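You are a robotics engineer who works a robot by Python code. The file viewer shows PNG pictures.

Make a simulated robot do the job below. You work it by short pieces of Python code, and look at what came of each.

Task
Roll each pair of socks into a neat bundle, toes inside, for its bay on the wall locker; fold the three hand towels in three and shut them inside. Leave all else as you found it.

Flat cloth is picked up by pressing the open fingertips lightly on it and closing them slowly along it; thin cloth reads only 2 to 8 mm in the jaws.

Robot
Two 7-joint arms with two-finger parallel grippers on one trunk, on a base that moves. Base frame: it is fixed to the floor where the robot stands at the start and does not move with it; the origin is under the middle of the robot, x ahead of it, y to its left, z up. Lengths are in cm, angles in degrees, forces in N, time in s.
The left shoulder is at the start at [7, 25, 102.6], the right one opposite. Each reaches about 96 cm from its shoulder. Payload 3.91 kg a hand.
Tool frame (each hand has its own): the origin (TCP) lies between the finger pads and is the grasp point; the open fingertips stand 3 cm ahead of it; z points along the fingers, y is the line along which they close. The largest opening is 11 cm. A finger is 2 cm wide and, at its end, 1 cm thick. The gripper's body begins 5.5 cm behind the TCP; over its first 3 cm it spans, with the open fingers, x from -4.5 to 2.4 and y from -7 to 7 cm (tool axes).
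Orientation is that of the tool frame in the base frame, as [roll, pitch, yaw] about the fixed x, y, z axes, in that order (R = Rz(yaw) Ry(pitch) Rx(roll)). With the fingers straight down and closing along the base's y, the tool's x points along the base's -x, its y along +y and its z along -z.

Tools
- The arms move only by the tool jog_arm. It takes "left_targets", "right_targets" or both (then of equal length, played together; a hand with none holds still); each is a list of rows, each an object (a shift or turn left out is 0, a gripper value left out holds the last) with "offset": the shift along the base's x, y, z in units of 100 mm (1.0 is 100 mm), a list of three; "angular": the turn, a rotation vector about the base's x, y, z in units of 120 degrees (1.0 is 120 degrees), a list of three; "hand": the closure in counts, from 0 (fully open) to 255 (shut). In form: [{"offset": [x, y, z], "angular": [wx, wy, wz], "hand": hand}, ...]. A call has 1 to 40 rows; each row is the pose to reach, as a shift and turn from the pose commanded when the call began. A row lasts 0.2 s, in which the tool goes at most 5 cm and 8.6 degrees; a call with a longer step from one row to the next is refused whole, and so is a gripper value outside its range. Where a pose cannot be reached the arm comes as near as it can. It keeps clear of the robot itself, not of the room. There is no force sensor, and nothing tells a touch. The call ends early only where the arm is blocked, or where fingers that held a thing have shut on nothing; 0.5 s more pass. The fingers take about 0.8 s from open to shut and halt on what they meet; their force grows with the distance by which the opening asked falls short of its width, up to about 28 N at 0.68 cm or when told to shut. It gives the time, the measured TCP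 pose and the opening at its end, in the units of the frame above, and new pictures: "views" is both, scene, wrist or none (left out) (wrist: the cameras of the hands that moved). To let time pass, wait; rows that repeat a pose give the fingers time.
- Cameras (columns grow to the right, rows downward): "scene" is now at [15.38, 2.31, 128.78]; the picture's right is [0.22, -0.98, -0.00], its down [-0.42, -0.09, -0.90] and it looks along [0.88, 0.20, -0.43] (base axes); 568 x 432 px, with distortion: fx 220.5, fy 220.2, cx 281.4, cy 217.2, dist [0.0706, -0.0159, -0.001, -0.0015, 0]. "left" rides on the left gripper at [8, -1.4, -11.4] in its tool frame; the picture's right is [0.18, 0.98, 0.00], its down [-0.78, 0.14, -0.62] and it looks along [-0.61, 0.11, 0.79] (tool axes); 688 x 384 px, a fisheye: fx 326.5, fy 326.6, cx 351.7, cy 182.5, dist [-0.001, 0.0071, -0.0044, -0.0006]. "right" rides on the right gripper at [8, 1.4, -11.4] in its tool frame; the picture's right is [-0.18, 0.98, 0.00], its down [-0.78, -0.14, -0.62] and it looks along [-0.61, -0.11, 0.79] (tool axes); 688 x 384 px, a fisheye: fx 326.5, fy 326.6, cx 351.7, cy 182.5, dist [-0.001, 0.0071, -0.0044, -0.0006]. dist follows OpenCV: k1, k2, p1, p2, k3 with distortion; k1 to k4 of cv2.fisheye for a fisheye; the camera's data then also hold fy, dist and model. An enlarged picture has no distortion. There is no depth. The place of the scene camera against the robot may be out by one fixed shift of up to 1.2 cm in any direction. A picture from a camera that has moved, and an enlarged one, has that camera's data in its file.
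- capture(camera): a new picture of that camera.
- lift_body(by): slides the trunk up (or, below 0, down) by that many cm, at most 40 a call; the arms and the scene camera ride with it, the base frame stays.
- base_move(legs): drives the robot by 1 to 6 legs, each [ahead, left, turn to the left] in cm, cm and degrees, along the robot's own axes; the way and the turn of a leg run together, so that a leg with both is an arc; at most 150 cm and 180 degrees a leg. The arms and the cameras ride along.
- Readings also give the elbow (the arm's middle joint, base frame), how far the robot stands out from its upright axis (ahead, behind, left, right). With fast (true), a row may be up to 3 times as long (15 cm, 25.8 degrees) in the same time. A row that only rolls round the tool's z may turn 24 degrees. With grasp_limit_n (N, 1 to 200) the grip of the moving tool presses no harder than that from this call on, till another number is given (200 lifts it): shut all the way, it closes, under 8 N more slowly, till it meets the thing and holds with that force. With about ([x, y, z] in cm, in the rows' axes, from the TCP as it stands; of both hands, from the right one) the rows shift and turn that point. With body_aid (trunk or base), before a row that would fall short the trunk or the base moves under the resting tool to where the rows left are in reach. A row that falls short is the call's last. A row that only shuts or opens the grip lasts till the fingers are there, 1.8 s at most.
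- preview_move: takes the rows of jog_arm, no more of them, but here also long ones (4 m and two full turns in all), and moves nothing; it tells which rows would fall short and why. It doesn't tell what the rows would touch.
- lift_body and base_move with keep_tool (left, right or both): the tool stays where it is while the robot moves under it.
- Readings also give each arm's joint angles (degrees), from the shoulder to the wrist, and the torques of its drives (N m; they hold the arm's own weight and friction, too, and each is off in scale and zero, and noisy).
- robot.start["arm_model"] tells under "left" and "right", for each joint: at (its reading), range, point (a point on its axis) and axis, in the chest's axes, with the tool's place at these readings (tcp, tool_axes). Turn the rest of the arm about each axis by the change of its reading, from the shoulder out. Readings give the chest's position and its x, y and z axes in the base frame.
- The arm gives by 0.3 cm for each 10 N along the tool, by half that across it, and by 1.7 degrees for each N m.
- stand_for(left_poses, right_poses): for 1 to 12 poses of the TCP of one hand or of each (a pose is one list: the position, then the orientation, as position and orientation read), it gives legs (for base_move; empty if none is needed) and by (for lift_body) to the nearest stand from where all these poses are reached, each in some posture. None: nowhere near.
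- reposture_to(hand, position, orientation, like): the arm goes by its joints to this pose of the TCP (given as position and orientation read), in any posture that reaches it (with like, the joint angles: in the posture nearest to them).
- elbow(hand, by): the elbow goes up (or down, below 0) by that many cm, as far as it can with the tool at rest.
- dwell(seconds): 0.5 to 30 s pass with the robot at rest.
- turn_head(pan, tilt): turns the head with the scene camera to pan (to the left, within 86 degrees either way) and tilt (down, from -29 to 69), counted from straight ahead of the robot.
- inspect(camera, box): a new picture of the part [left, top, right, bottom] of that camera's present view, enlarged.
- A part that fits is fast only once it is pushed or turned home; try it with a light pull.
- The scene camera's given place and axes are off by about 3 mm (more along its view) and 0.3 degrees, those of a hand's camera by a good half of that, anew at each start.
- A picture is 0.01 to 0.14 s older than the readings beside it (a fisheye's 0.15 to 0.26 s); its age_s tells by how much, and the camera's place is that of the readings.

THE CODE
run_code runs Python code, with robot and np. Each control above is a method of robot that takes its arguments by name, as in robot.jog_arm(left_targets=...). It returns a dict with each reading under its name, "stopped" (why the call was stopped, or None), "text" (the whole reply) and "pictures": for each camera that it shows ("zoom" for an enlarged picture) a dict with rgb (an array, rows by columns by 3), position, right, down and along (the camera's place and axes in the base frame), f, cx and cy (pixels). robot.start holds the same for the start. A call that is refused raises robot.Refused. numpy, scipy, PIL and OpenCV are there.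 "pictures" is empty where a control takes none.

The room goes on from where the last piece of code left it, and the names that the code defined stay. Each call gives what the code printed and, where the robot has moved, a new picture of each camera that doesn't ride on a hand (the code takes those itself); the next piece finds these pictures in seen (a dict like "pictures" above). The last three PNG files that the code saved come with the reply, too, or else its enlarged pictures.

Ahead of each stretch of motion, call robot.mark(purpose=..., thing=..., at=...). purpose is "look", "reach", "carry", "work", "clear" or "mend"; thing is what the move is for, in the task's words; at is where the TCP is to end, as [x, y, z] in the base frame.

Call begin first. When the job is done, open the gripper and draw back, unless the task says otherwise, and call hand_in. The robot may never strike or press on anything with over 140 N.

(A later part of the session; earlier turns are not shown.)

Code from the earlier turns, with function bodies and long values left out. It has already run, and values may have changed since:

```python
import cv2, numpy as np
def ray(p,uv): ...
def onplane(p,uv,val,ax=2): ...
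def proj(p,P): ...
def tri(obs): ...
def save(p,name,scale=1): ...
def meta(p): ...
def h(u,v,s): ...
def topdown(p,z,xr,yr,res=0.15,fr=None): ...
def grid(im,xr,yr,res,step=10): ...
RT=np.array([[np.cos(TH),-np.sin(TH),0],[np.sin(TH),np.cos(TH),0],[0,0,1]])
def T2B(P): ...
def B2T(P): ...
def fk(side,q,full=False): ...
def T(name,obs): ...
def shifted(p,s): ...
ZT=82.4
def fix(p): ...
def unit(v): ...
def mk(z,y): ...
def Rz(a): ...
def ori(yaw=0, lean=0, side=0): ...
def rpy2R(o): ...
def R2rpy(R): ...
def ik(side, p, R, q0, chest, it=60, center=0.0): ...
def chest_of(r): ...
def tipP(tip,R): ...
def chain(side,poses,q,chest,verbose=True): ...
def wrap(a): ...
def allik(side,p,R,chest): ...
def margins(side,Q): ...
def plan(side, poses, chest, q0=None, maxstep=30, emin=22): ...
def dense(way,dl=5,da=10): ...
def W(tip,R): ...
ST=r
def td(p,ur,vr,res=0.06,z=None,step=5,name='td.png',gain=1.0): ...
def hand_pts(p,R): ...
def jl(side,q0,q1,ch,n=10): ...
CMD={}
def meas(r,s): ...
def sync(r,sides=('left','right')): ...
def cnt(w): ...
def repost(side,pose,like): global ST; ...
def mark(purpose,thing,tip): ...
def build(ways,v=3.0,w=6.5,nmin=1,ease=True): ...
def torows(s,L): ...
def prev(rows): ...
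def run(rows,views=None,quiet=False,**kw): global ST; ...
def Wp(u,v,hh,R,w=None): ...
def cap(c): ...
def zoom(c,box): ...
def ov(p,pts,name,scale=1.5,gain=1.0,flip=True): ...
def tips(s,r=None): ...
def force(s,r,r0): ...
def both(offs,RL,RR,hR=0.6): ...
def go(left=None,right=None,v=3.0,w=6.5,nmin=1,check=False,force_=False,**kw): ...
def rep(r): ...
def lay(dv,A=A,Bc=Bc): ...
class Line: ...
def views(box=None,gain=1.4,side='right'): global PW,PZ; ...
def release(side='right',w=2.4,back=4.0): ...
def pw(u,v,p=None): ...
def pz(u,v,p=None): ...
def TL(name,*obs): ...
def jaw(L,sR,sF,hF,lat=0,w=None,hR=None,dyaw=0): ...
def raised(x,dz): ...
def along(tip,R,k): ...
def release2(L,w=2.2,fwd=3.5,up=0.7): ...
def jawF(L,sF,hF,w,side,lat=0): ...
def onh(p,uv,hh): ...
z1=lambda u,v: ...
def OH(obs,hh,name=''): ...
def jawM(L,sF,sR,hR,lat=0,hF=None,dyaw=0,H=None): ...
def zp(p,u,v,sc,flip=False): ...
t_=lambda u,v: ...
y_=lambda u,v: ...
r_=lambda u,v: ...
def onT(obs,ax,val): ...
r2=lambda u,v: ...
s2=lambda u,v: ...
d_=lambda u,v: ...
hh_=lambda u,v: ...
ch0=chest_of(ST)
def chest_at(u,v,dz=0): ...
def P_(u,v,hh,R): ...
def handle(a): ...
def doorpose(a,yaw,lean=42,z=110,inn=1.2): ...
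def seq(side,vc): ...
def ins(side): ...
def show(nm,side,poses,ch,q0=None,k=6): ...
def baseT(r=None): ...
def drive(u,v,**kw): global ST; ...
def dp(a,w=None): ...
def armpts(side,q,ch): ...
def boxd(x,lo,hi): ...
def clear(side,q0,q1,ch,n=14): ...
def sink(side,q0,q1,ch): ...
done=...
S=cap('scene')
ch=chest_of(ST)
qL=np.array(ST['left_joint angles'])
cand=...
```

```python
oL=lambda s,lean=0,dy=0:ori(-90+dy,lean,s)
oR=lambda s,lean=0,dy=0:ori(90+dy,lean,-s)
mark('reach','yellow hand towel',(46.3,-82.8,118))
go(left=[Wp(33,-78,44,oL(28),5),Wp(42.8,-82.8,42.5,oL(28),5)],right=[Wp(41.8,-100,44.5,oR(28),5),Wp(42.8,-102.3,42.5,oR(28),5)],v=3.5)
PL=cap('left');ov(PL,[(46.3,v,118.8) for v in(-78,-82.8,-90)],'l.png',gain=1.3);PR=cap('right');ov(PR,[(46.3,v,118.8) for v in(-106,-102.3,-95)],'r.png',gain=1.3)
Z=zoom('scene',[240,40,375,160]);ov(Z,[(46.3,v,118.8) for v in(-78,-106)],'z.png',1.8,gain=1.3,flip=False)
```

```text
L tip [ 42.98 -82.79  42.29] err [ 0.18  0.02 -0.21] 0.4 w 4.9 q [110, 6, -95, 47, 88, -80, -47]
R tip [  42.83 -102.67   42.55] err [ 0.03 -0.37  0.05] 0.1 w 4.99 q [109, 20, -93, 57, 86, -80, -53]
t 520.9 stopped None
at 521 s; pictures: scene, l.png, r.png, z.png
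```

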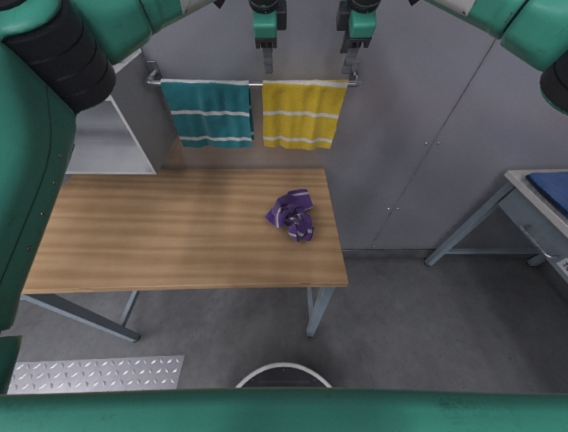

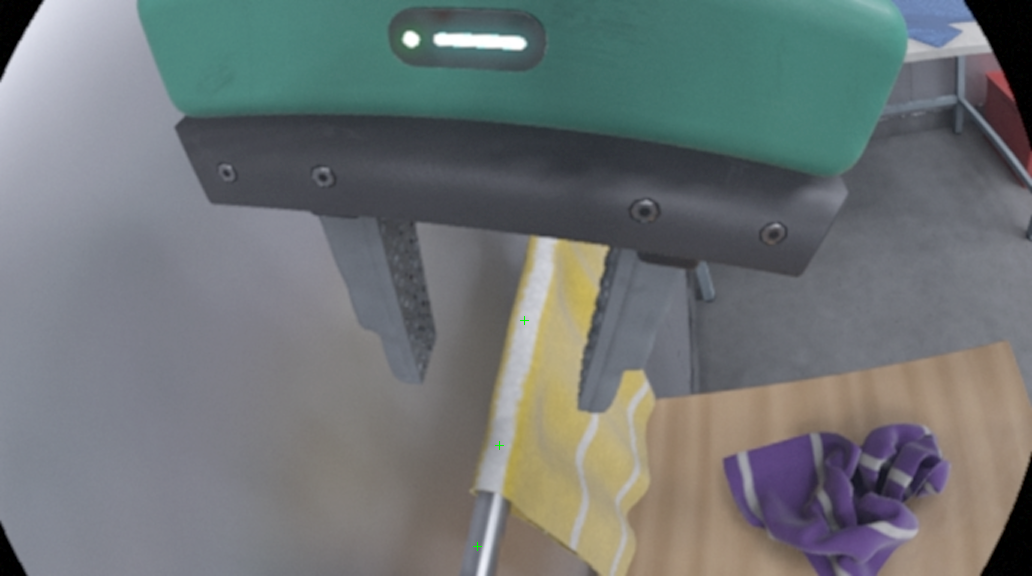

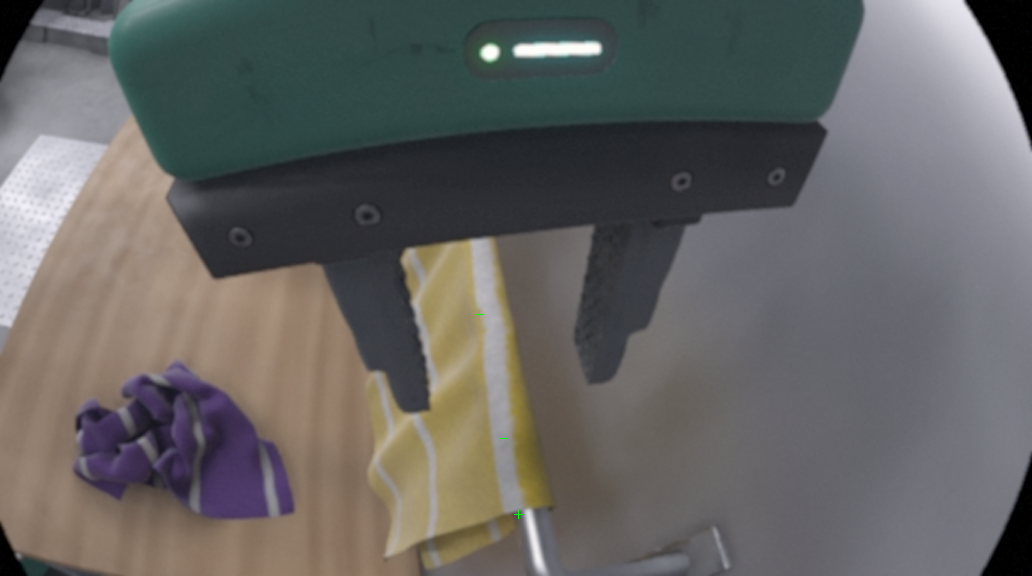

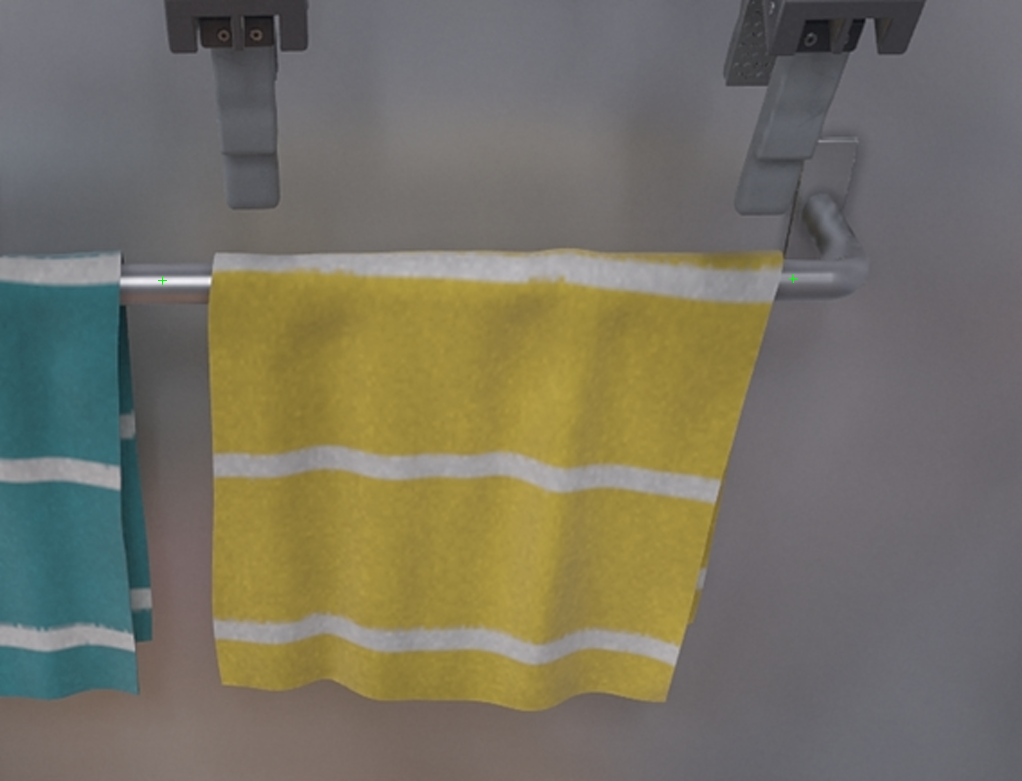

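```python
PL=cap('left');PR=cap('right')
ZL=zoom('left',[300,0,420,110]);ov(ZL,[],'zl.png',1.3,gain=1.3);ZR=zoom('right',[270,0,390,110]);ov(ZR,[],'zr.png',1.3,gain=1.3)
z_=lambda u,v:zp(Z,u,v,1.8)
T('rail L',[pw(489,497,PL),z_(208,283)])
T('rail R',[pw(537,511,PR),z_(781,278)])
print(np.round(onT(pw(489,497,PL),2,118.7),2),np.round(onT(pw(537,511,PR),2,118.7),2))
r=robot.dwell(seconds=0.5) if False else None
```

```text
rail L [ 46.19 -80.16 118.78] [0.11, 0.11]
rail R [  47.64 -105.82  118.33] [0.0, 0.0]
[ 46.3 -80.3 118.7] [  47.39 -105.91  118.7 ]
at 521 s; pictures: zl.png, zr.png
```

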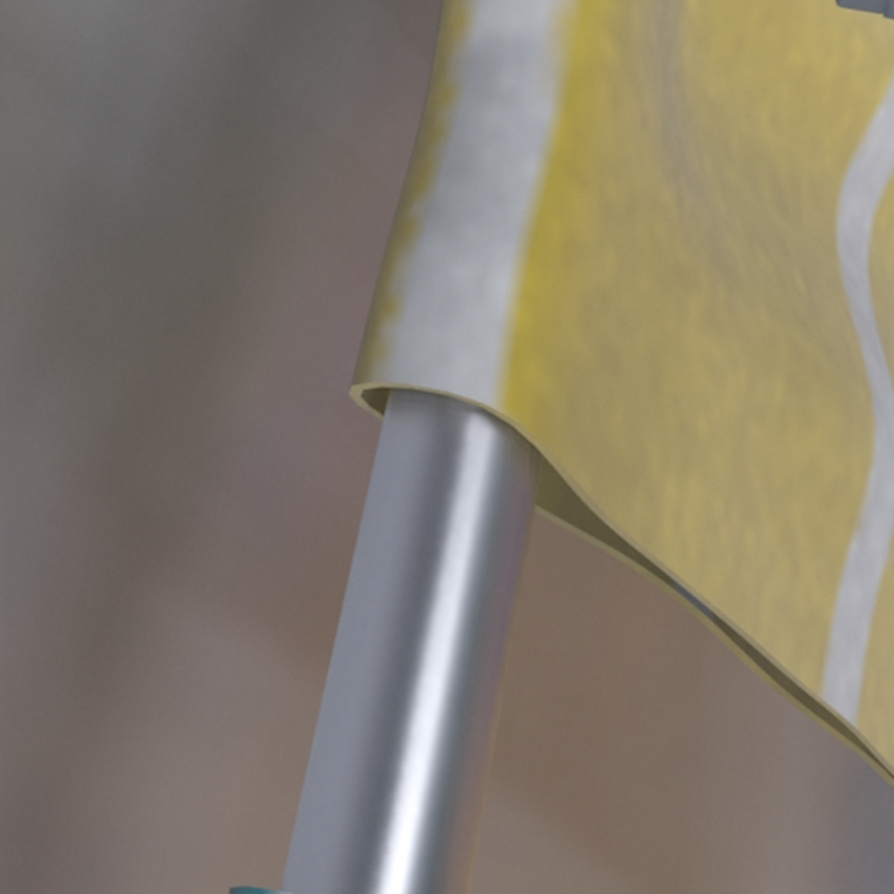

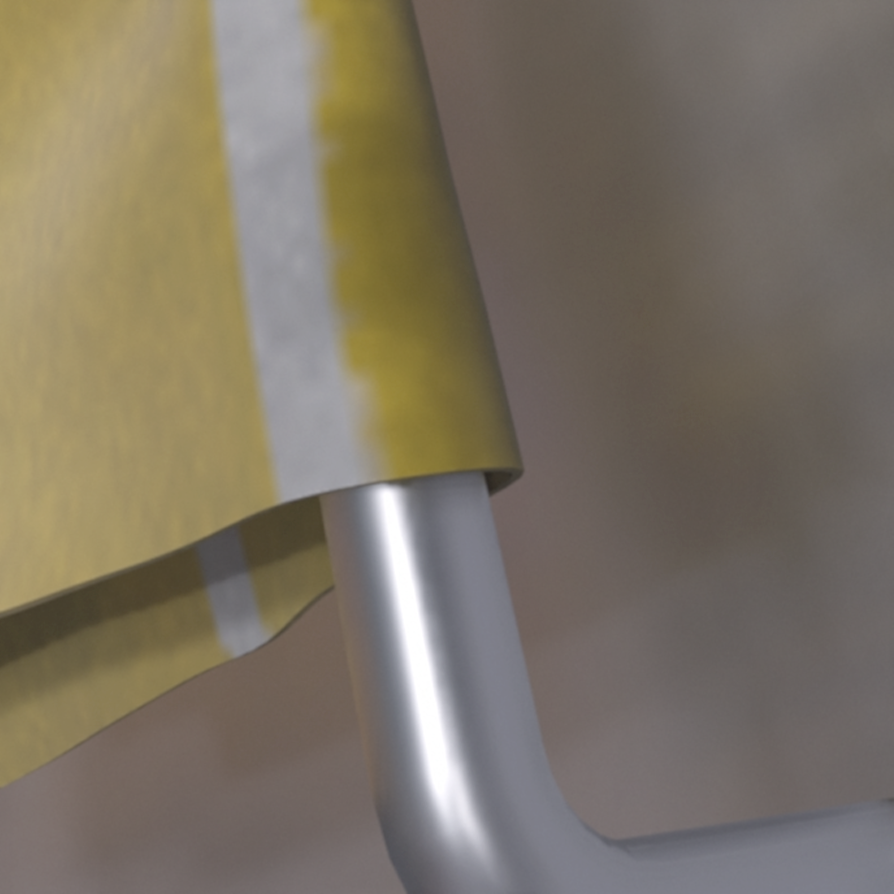

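```python
AX=np.array([np.sin(np.radians(28)),0,-np.cos(np.radians(28))])
RAIL={'left':np.array([46.25,-82.8,118.75]),'right':np.array([47.35,-103.1,118.5])}
O={'left':oL,'right':oR}
def st(s,k,w,du=0,dz=0,side=28):
    x=RAIL[s]+k*AX+[du,0,dz];return Wp(x[0],x[1],x[2]-ZT,O[s](side),w)
go(left=[st('left',-3,5),st('left',1.2,4.6)],right=[st('right',-3,5),st('right',1.2,4.6)],v=[2,1.3])
PL=cap('left');ov(PL,[],'l.png',gain=1.3);PR=cap('right');ov(PR,[],'r.png',gain=1.3)
```

```text
Traceback (most recent call last):
  File "code16", line 50, in run
    bad=r['stopped'] or any(np.linalg.norm(meas(r,s)[0]-CMD[s][0])>1.5 for s in rows)
                        ~~~^^^^^^^^^^^^^^^^^^^^^^^^^^^^^^^^^^^^^^^^^^^^^^^^^^^^^^^^^^
  File "code16", line 50, in <genexpr>
    bad=r['stopped'] or any(np.linalg.norm(meas(r,s)[0]-CMD[s][0])>1.5 for s in rows)
                                           ~~~~^^^^^
  File "code15", line 3, in meas
    def meas(r,s): return B2T(r[s+'_position']),RT.T@rpy2R(r[s+'_orientation'])
                          ~~~^^^^^^^^^^^^^^^^^^
  File "code7", line 6, in B2T
    def B2T(P): return (np.array(P,float)-O)@RT
                        ~~~~~~~~~~~~~~~~~^~
TypeError: unsupported operand type(s) for -: 'float' and 'dict'
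at 523 s; pictures: scene
```

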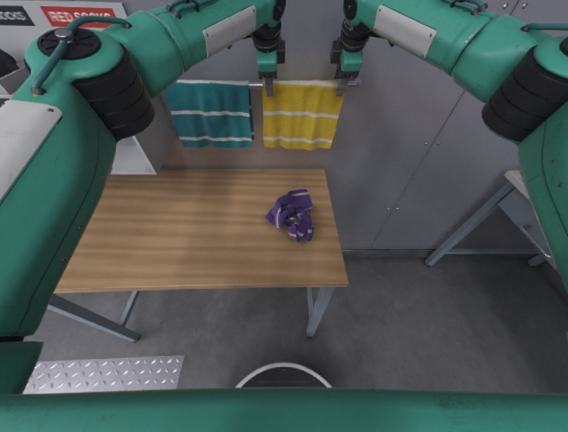

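```python
OH_=O
O=np.array([28.08,-25.68,123.79])-ch0[0]@RT.T;print(O)
OO={'left':oL,'right':oR}
def st(s,k,w,du=0,dz=0,side=28):
    x=RAIL[s]+k*AX+[du,0,dz];return Wp(x[0],x[1],x[2]-ZT,OO[s](side),w)
rep(ST)
PL=cap('left');ov(PL,[],'l.png',gain=1.3);PR=cap('right');ov(PR,[],'r.png',gain=1.3)
```

```text
[47.8 25.1  0. ]
L tip [ 46.82 -82.68  35.26] err [ 0.02  0.14 -0.03] 0.4 w 4.59 q [103, 2, -96, 39, 85, -74, -52]
R tip [  47.86 -103.36   35.16] err [-0.05 -0.26  0.12] 0.1 w 4.7 q [102, 15, -94, 45, 85, -74, -59]
t 523.5 stopped None
at 523 s; pictures: l.png, r.png
```

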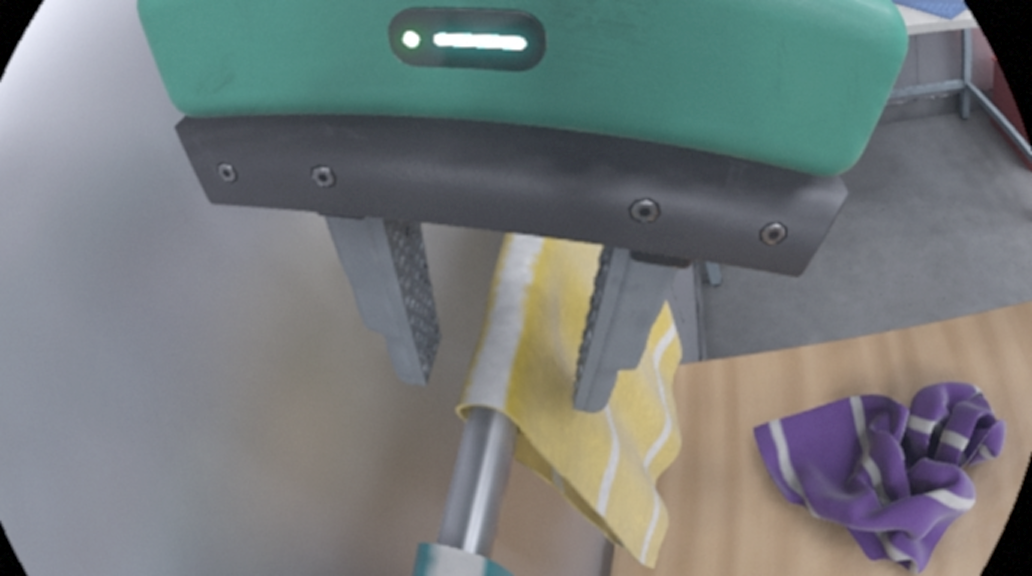

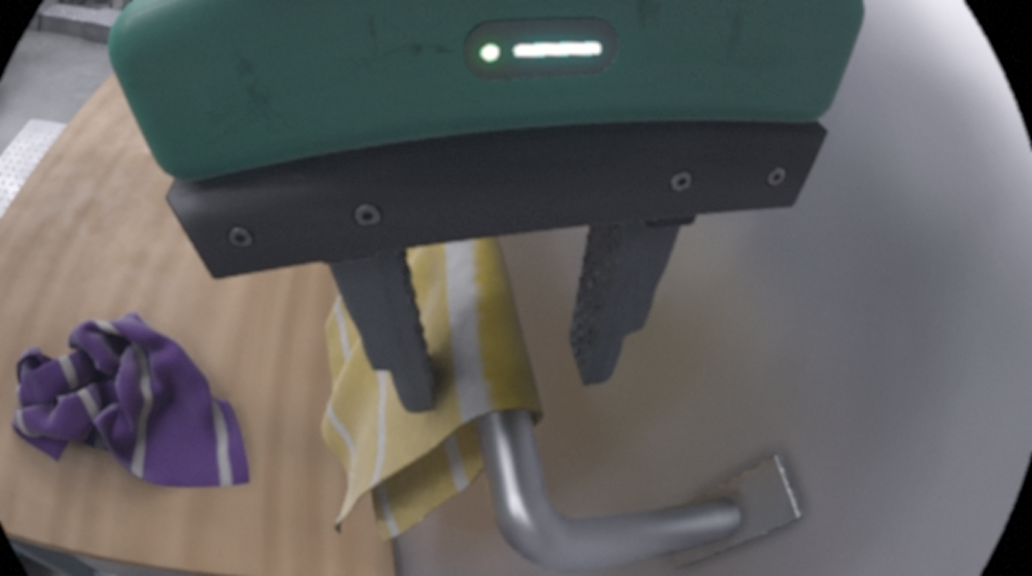

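```python
mark('work','yellow hand towel',(41.6,-82.8,120.3))
RAIL['left']+=[0.2,0,0.1];RAIL['right']+=[-0.15,0,-0.05]
r=go(left=[st('left',1.1,0)],right=[st('right',1.1,0)],nmin=5,grasp_limit_n=10)
r=go(left=[st('left',-0.3,0),st('left',-1.8,0)],right=[st('right',-0.3,0),st('right',-1.8,0)],v=[0.45,0.3])
PL=cap('left');ov(PL,[],'l.png',gain=1.3);PR=cap('right');ov(PR,[],'r.png',gain=1.3)
```

```text
L tip [ 46.77 -82.73  35.37] err [-0.18  0.07 -0.1 ] 0.3 w 1.87 q [103, 2, -95, 38, 85, -75, -52]
R tip [  47.55 -103.39   35.07] err [-0.16 -0.3  -0.01] 0.2 w 1.87 q [102, 16, -94, 46, 84, -74, -58]
t 526.3 stopped None
!!! STOPPED/SHORT
L tip [ 46.04 -82.77  37.26] err [ 0.44  0.04 -0.78] 0.2 w 0.0 q [105, 3, -95, 40, 85, -76, -51]
R tip [  46.74 -103.35   37.03] err [ 0.38 -0.26 -0.62] 0.3 w 0.74 q [104, 17, -93, 49, 84, -75, -57]
t 527.7 stopped stopped in row 6 (left hand): the held thing left the tool; the commanded pose is now the measured one
stopped in row 6 (left hand): the held thing left the tool; the commanded pose is now the measured one
Traceback (most recent call last):
  File "code174", line 5, in <module>
    r=go(left=[st('left',-0.3,0),st('left',-1.8,0)],right=[st('right',-0.3,0),st('right',-1.8,0)],v=[0.45,0.3])
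  File "code23", line 12, in go
    if r['bad']: raise RuntimeError('move stopped')
                 ^^^^^^^^^^^^^^^^^^^^^^^^^^^^^^^^^^
RuntimeError: move stopped
at 528 s; pictures: scene
```

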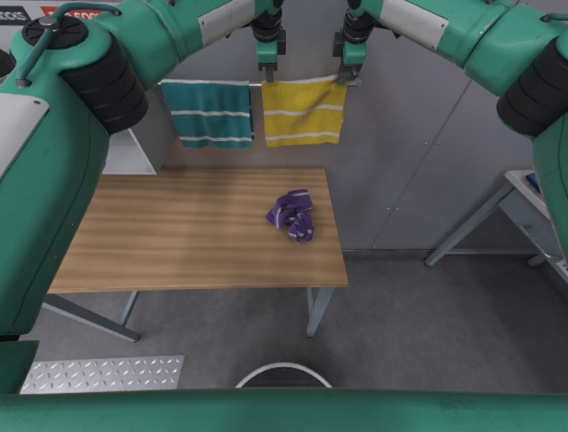

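```python
PL=cap('left');ov(PL,[],'l.png',gain=1.3);PR=cap('right');ov(PR,[],'r.png',gain=1.3)
Z=zoom('scene',[240,40,375,160]);ov(Z,[],'z.png',1.8,gain=1.3,flip=False)
```

```text
at 529 s; pictures: l.png, r.png, z.png
```

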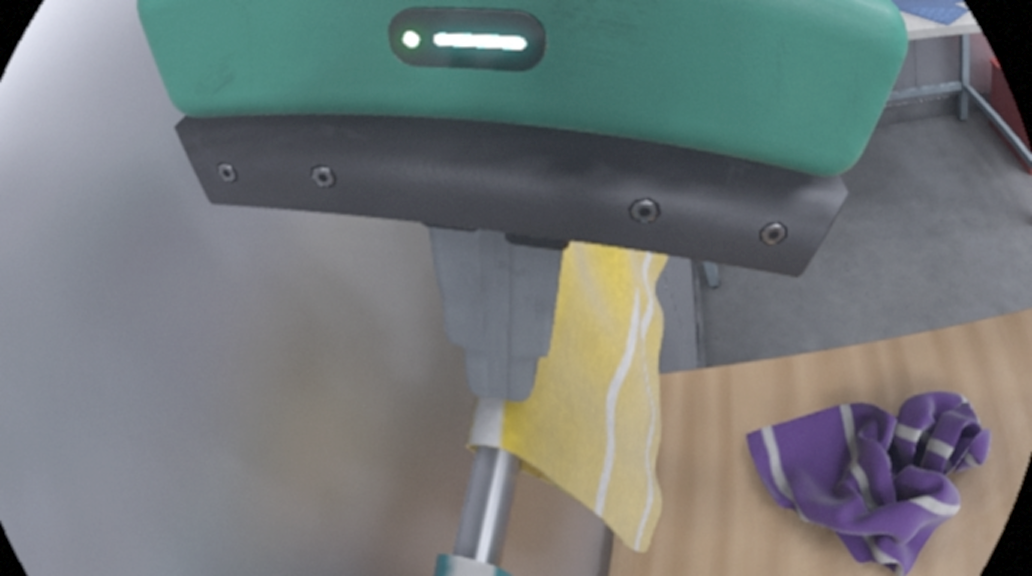

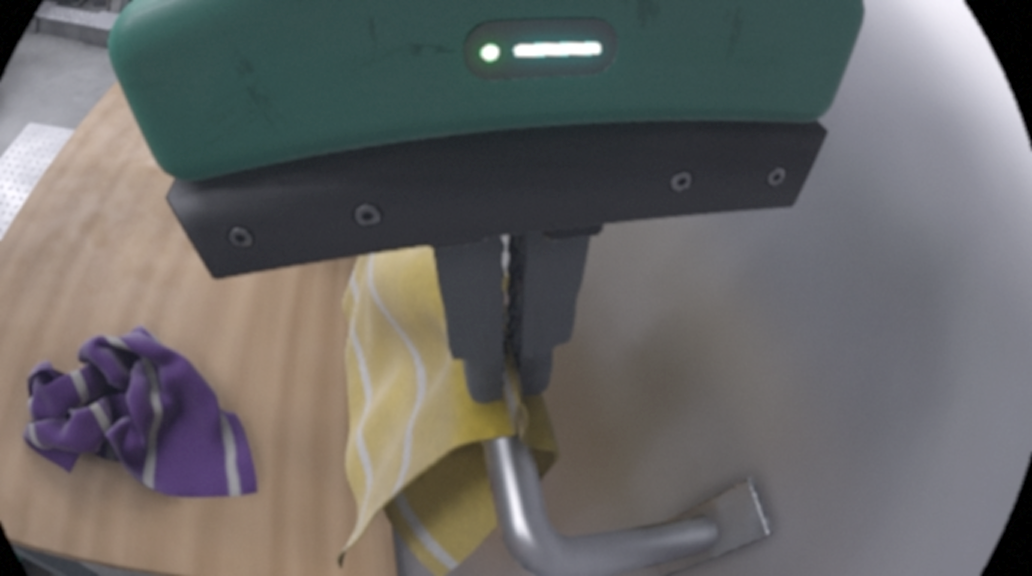

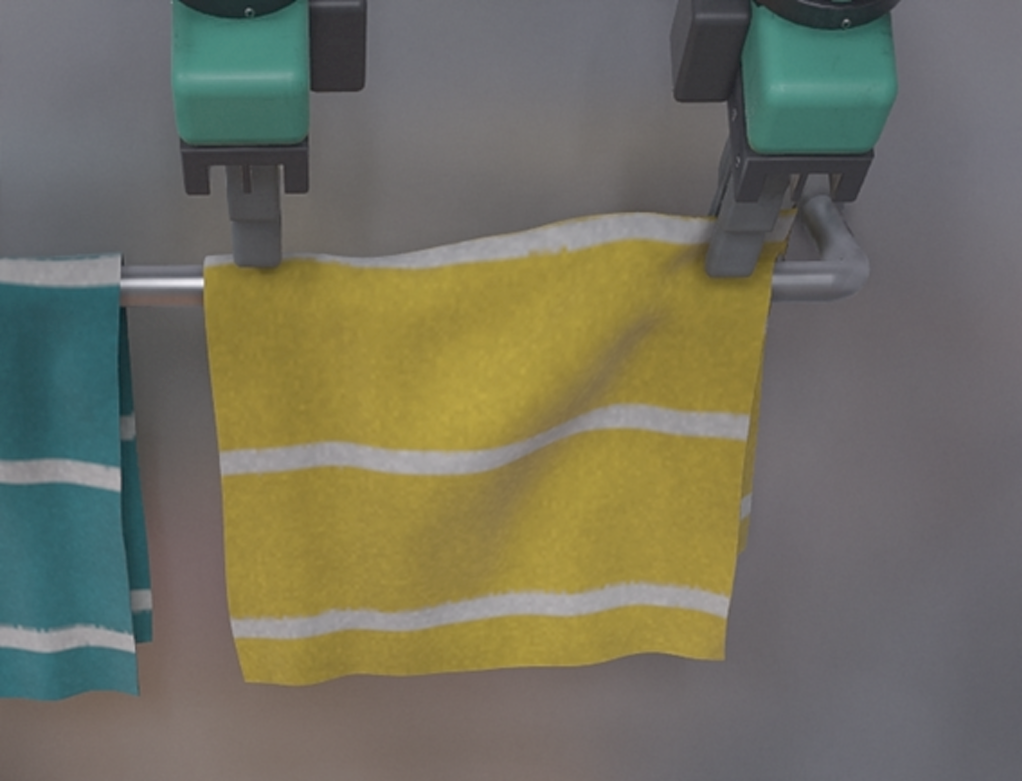

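```python
mark('mend','yellow hand towel',(45.5,-82.8,120.5))
go(left=[st('left',-1.2,4.2),st('left',2.4,4.2)],v=1.2,nmin=[2,2],grasp_limit_n=200,quiet=True)
PL=cap('left');ov(PL,[],'l0.png',gain=1.3)
r=go(left=[st('left',2.3,0)],nmin=4,grasp_limit_n=9)
r=go(left=[st('left',0.4,0)],v=0.5)
PL=cap('left');ov(PL,[],'l.png',gain=1.3)
Z=zoom('scene',[240,55,320,115]);ov(Z,[],'z.png',1.8,gain=1.3,flip=False)
```

```text
L tip [ 47.37 -82.82  34.29] err [-0.15 -0.03 -0.13] 0.2 w 1.87 q [102, 1, -94, 36, 84, -74, -53]
R tip [  46.74 -103.37   37.16] err [-0.02 -0.03  0.13] 0.3 w 0.34 q [104, 17, -93, 49, 84, -75, -57]
t 533.9 stopped None
L tip [ 46.35 -82.84  36.5 ] err [-0.27 -0.04  0.41] 0.3 w 0.86 q [103, 2, -93, 38, 84, -76, -52]
R tip [  46.65 -103.38   37.2 ] err [-0.11 -0.03  0.17] 0.3 w 0.34 q [104, 17, -93, 49, 84, -75, -57]
t 535.7 stopped None
at 536 s; pictures: scene, l0.png, l.png, z.png
```

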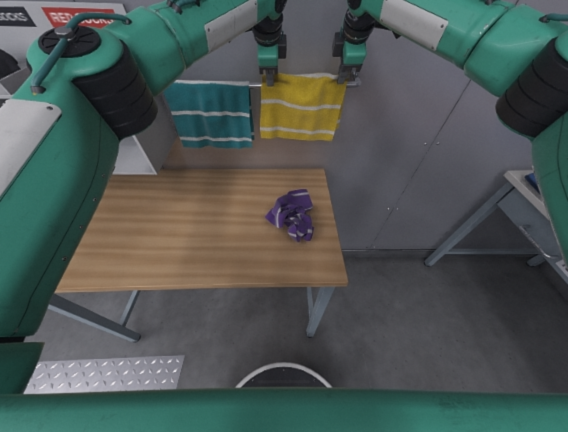

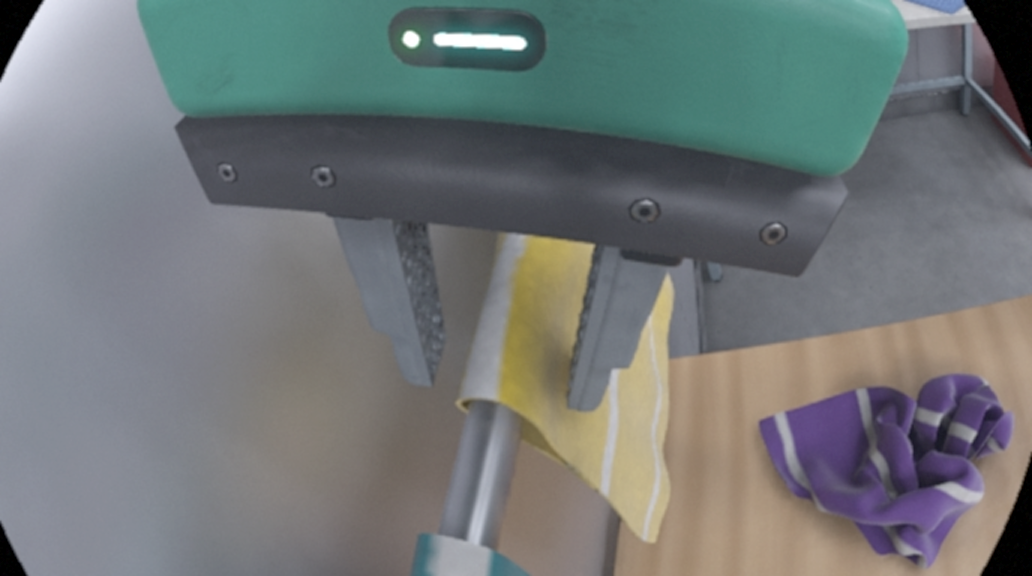

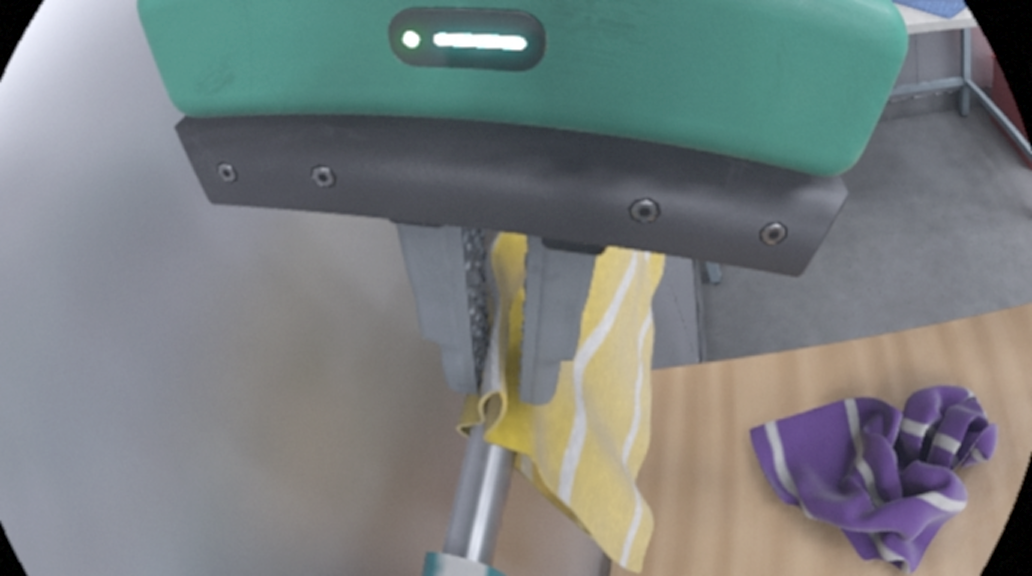

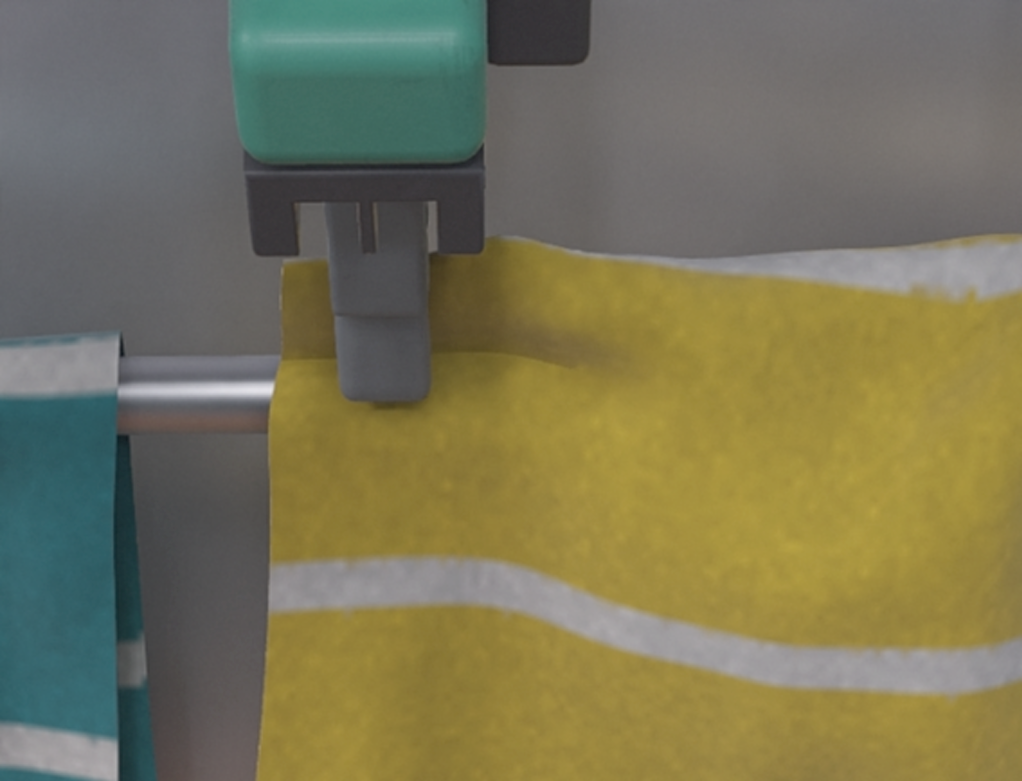

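```python
RAIL['left']+=0.7*AX
mark('work','yellow hand towel',(41.9,-82.8,119.8))
go(left=[st('left',-1.9,0),st('left',0,0,du=-4.9,dz=1.5)],right=[st('right',-1.9,0),st('right',0,0,du=-4.0,dz=1.5)],v=[0.8,1.3],grasp_limit_n=20)
PL=cap('left');ov(PL,[],'l.png',gain=1.3);PR=cap('right');ov(PR,[],'r.png',gain=1.3)
Z=zoom('scene',[240,55,375,175]);ov(Z,[],'z.png',1.8,gain=1.3,flip=False)
```

```text
L tip [ 41.82 -82.78  37.31] err [-0.06  0.03 -0.02] 0.2 w 0.29 q [106, 9, -94, 56, 83, -78, -41]
R tip [  43.2  -103.11   37.6 ] err [ 0.01 -0.01  0.05] 0.2 w 0.32 q [105, 22, -93, 60, 83, -77, -51]
t 538.4 stopped None
at 539 s; pictures: scene, l.png, r.png, z.png
```

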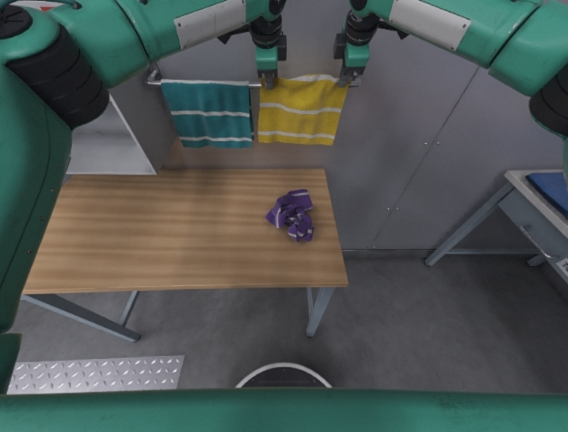

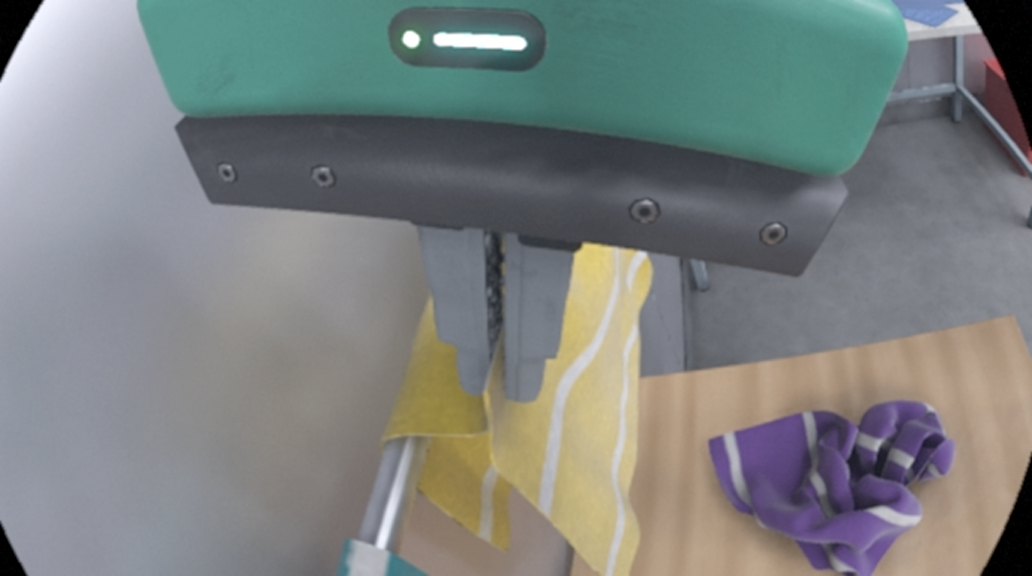

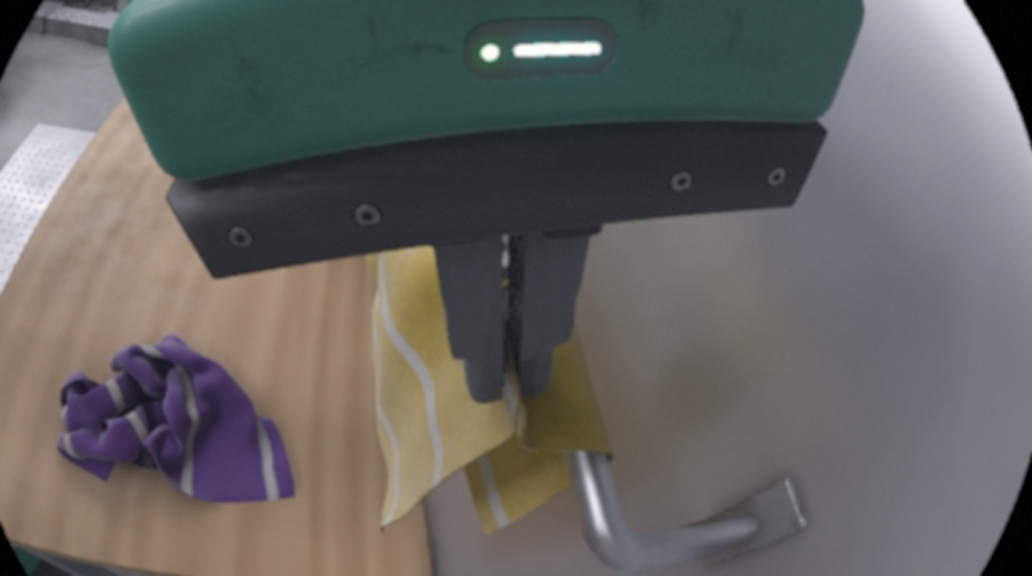

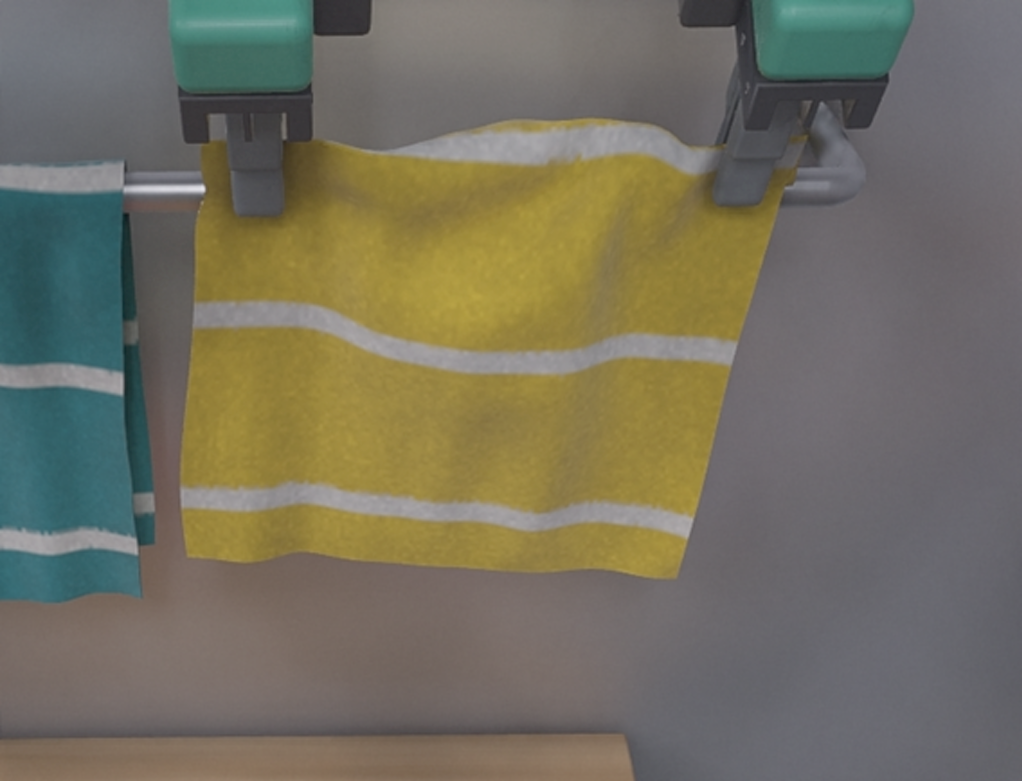

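```python
for nm,o,us in[('L',pw(507,548,PL),(47.3,47.8,48.3)),('R',pw(488,532,PR),(47.7,48.2,48.7))]:
    for u in us: print(nm,np.round(onT(o,0,u),1))
print('front',np.round(onT(pw(384,526,PR),0,43.2),1))
ZL=zoom('left',[300,0,450,130]);ov(ZL,[],'zl.png',1.3,gain=1.3);ZR=zoom('right',[260,0,410,130]);ov(ZR,[],'zr.png',1.3,gain=1.3)
```

```text
L [ 47.3 -79.2 107.5]
L [ 47.8 -79.3 106.6]
L [ 48.3 -79.5 105.7]
R [  47.7 -106.1  109. ]
R [  48.2 -105.9  108. ]
R [  48.7 -105.7  107.1]
front [  43.2 -104.8  105.3]
at 540 s; pictures: zl.png, zr.png
```

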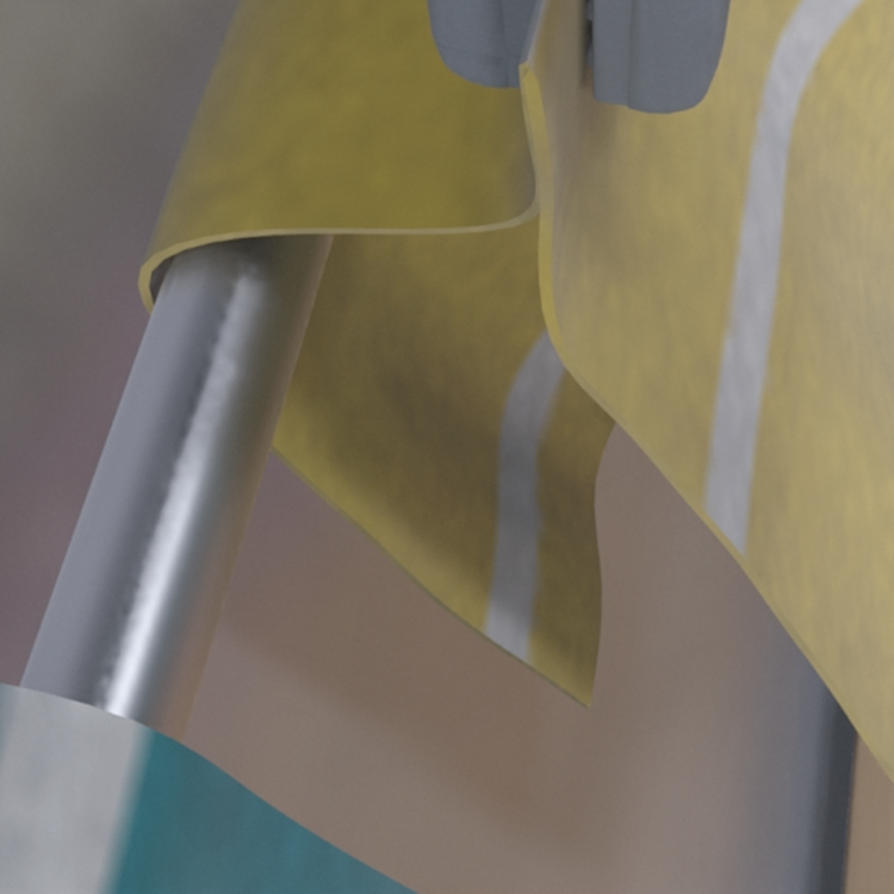

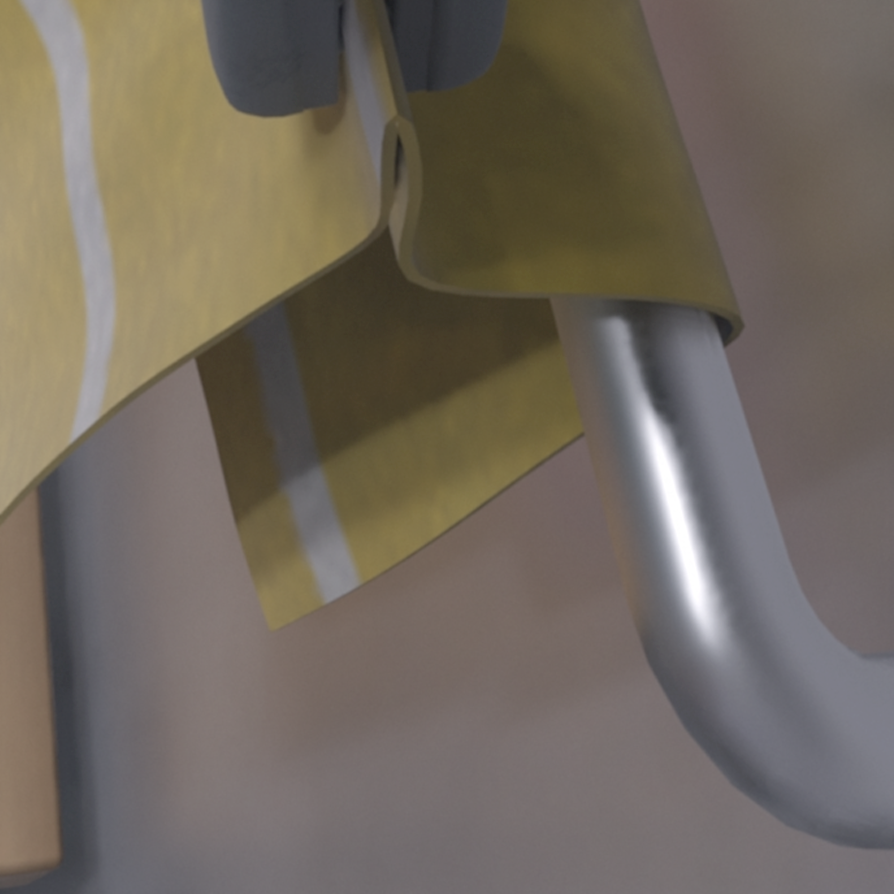

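```python
mark('reach','yellow hand towel',(47.5,-82.8,116.7))
p,R=CMD['left'];
go(left=[st('left',0,0,du=-5.3,dz=1.5)],right=[st('right',0,0,du=-4.4,dz=1.5)],v=1,quiet=True)
go(left=[st('left',-0.5,4.4,du=-5.3,dz=1.5),st('left',-3.2,4.4,du=-3.6,dz=1.0),st('left',-2.6,4.4,du=-0.3),st('left',1.6,4.3)],v=1.6,nmin=[2,2,2,3],grasp_limit_n=200)
PL=cap('left');ov(PL,[],'l.png',gain=1.3)
Z=zoom('scene',[240,55,375,175]);ov(Z,[],'z.png',1.8,gain=1.3,flip=False)
```

```text
L tip [ 47.56 -82.77  34.43] err [0.03 0.03 0.01] 0.1 w 4.36 q [102, 1, -95, 36, 85, -74, -53]
R tip [  42.82 -103.11   37.58] err [0.02 0.   0.03] 0.1 w 0.32 q [105, 22, -93, 62, 83, -78, -50]
t 544.3 stopped None
at 545 s; pictures: scene, l.png, z.png
```

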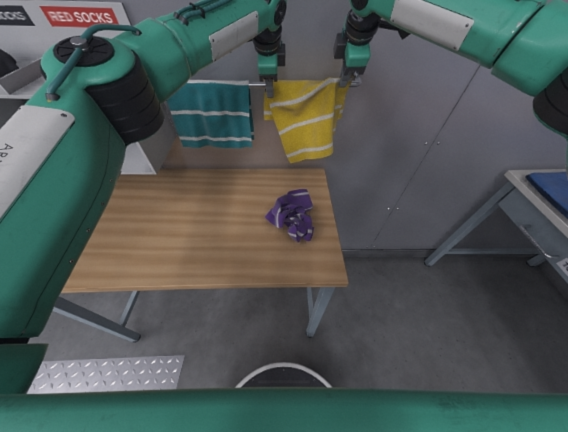

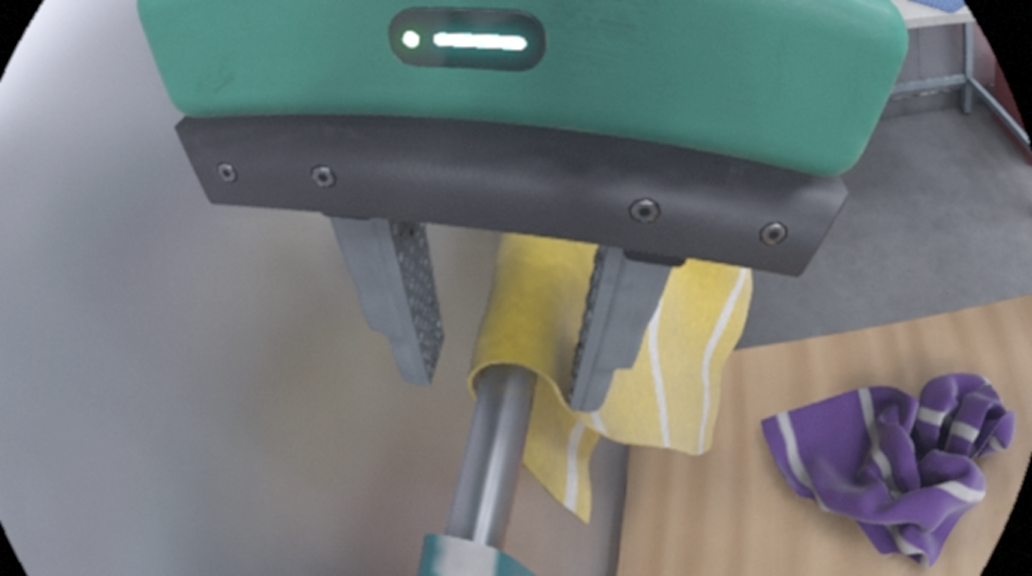

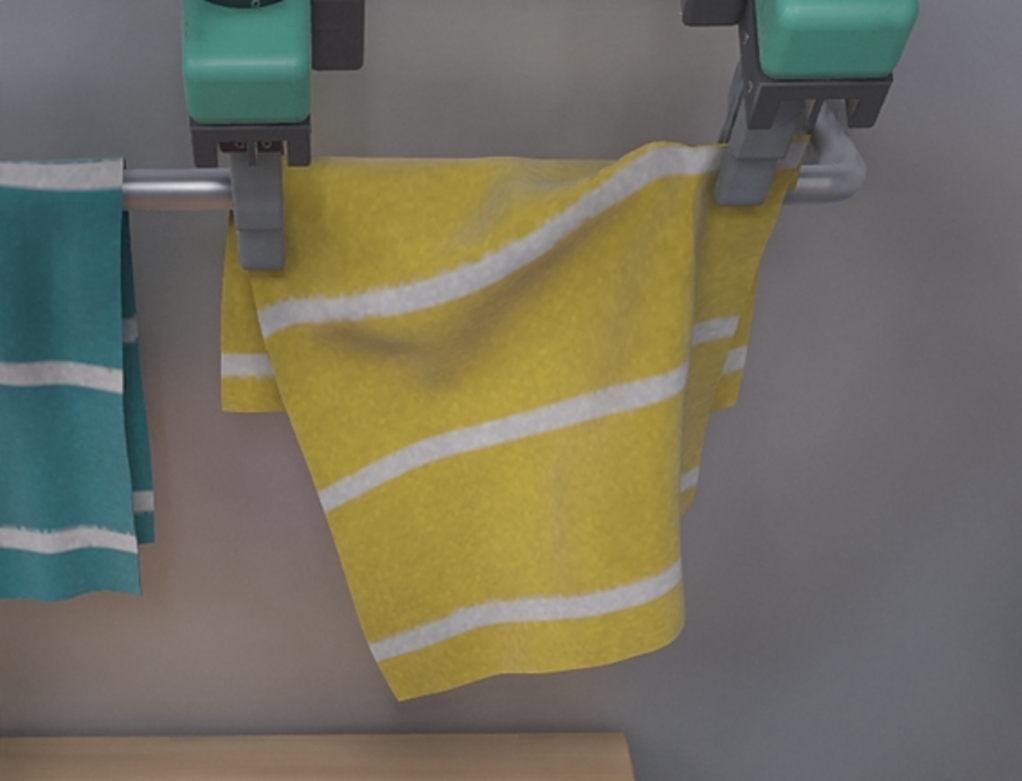

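```python
e=onT(pw(503,366,PL),2,RAIL['left'][2]+1.0);print(e)
RAIL['left'][1]=e[1]-2.3;RAIL['left'][0]-=0.15
go(left=[st('left',1.6,4.3)],v=1.5,quiet=True)
go(left=[st('left',1.5,0)],nmin=4,grasp_limit_n=9,quiet=True)
go(right=[st('right',-0.5,4.4,du=-4.4,dz=1.5),st('right',-3.2,4.4,du=-3.0,dz=1.0),st('right',-2.6,4.4,du=-0.3),st('right',1.6,4.3)],v=1.6,nmin=[2,2,2,3],grasp_limit_n=200)
PR=cap('right');ov(PR,[],'r.png',gain=1.3);PL=cap('left');ov(PL,[],'l.png',gain=1.3)
Z=zoom('scene',[240,55,375,175]);ov(Z,[],'z.png',1.8,gain=1.3,flip=False)
```

```text
[ 45.95 -81.35 119.23]
L tip [ 47.25 -83.61  34.49] err [-0.09  0.04 -0.02] 0.2 w 1.89 q [102, 0, -95, 36, 84, -74, -52]
R tip [  48.05 -103.15   34.62] err [ 0.09 -0.05 -0.02] 0.2 w 4.37 q [102, 15, -92, 45, 83, -74, -59]
t 552.4 stopped None
at 553 s; pictures: scene, r.png, l.png, z.png
```

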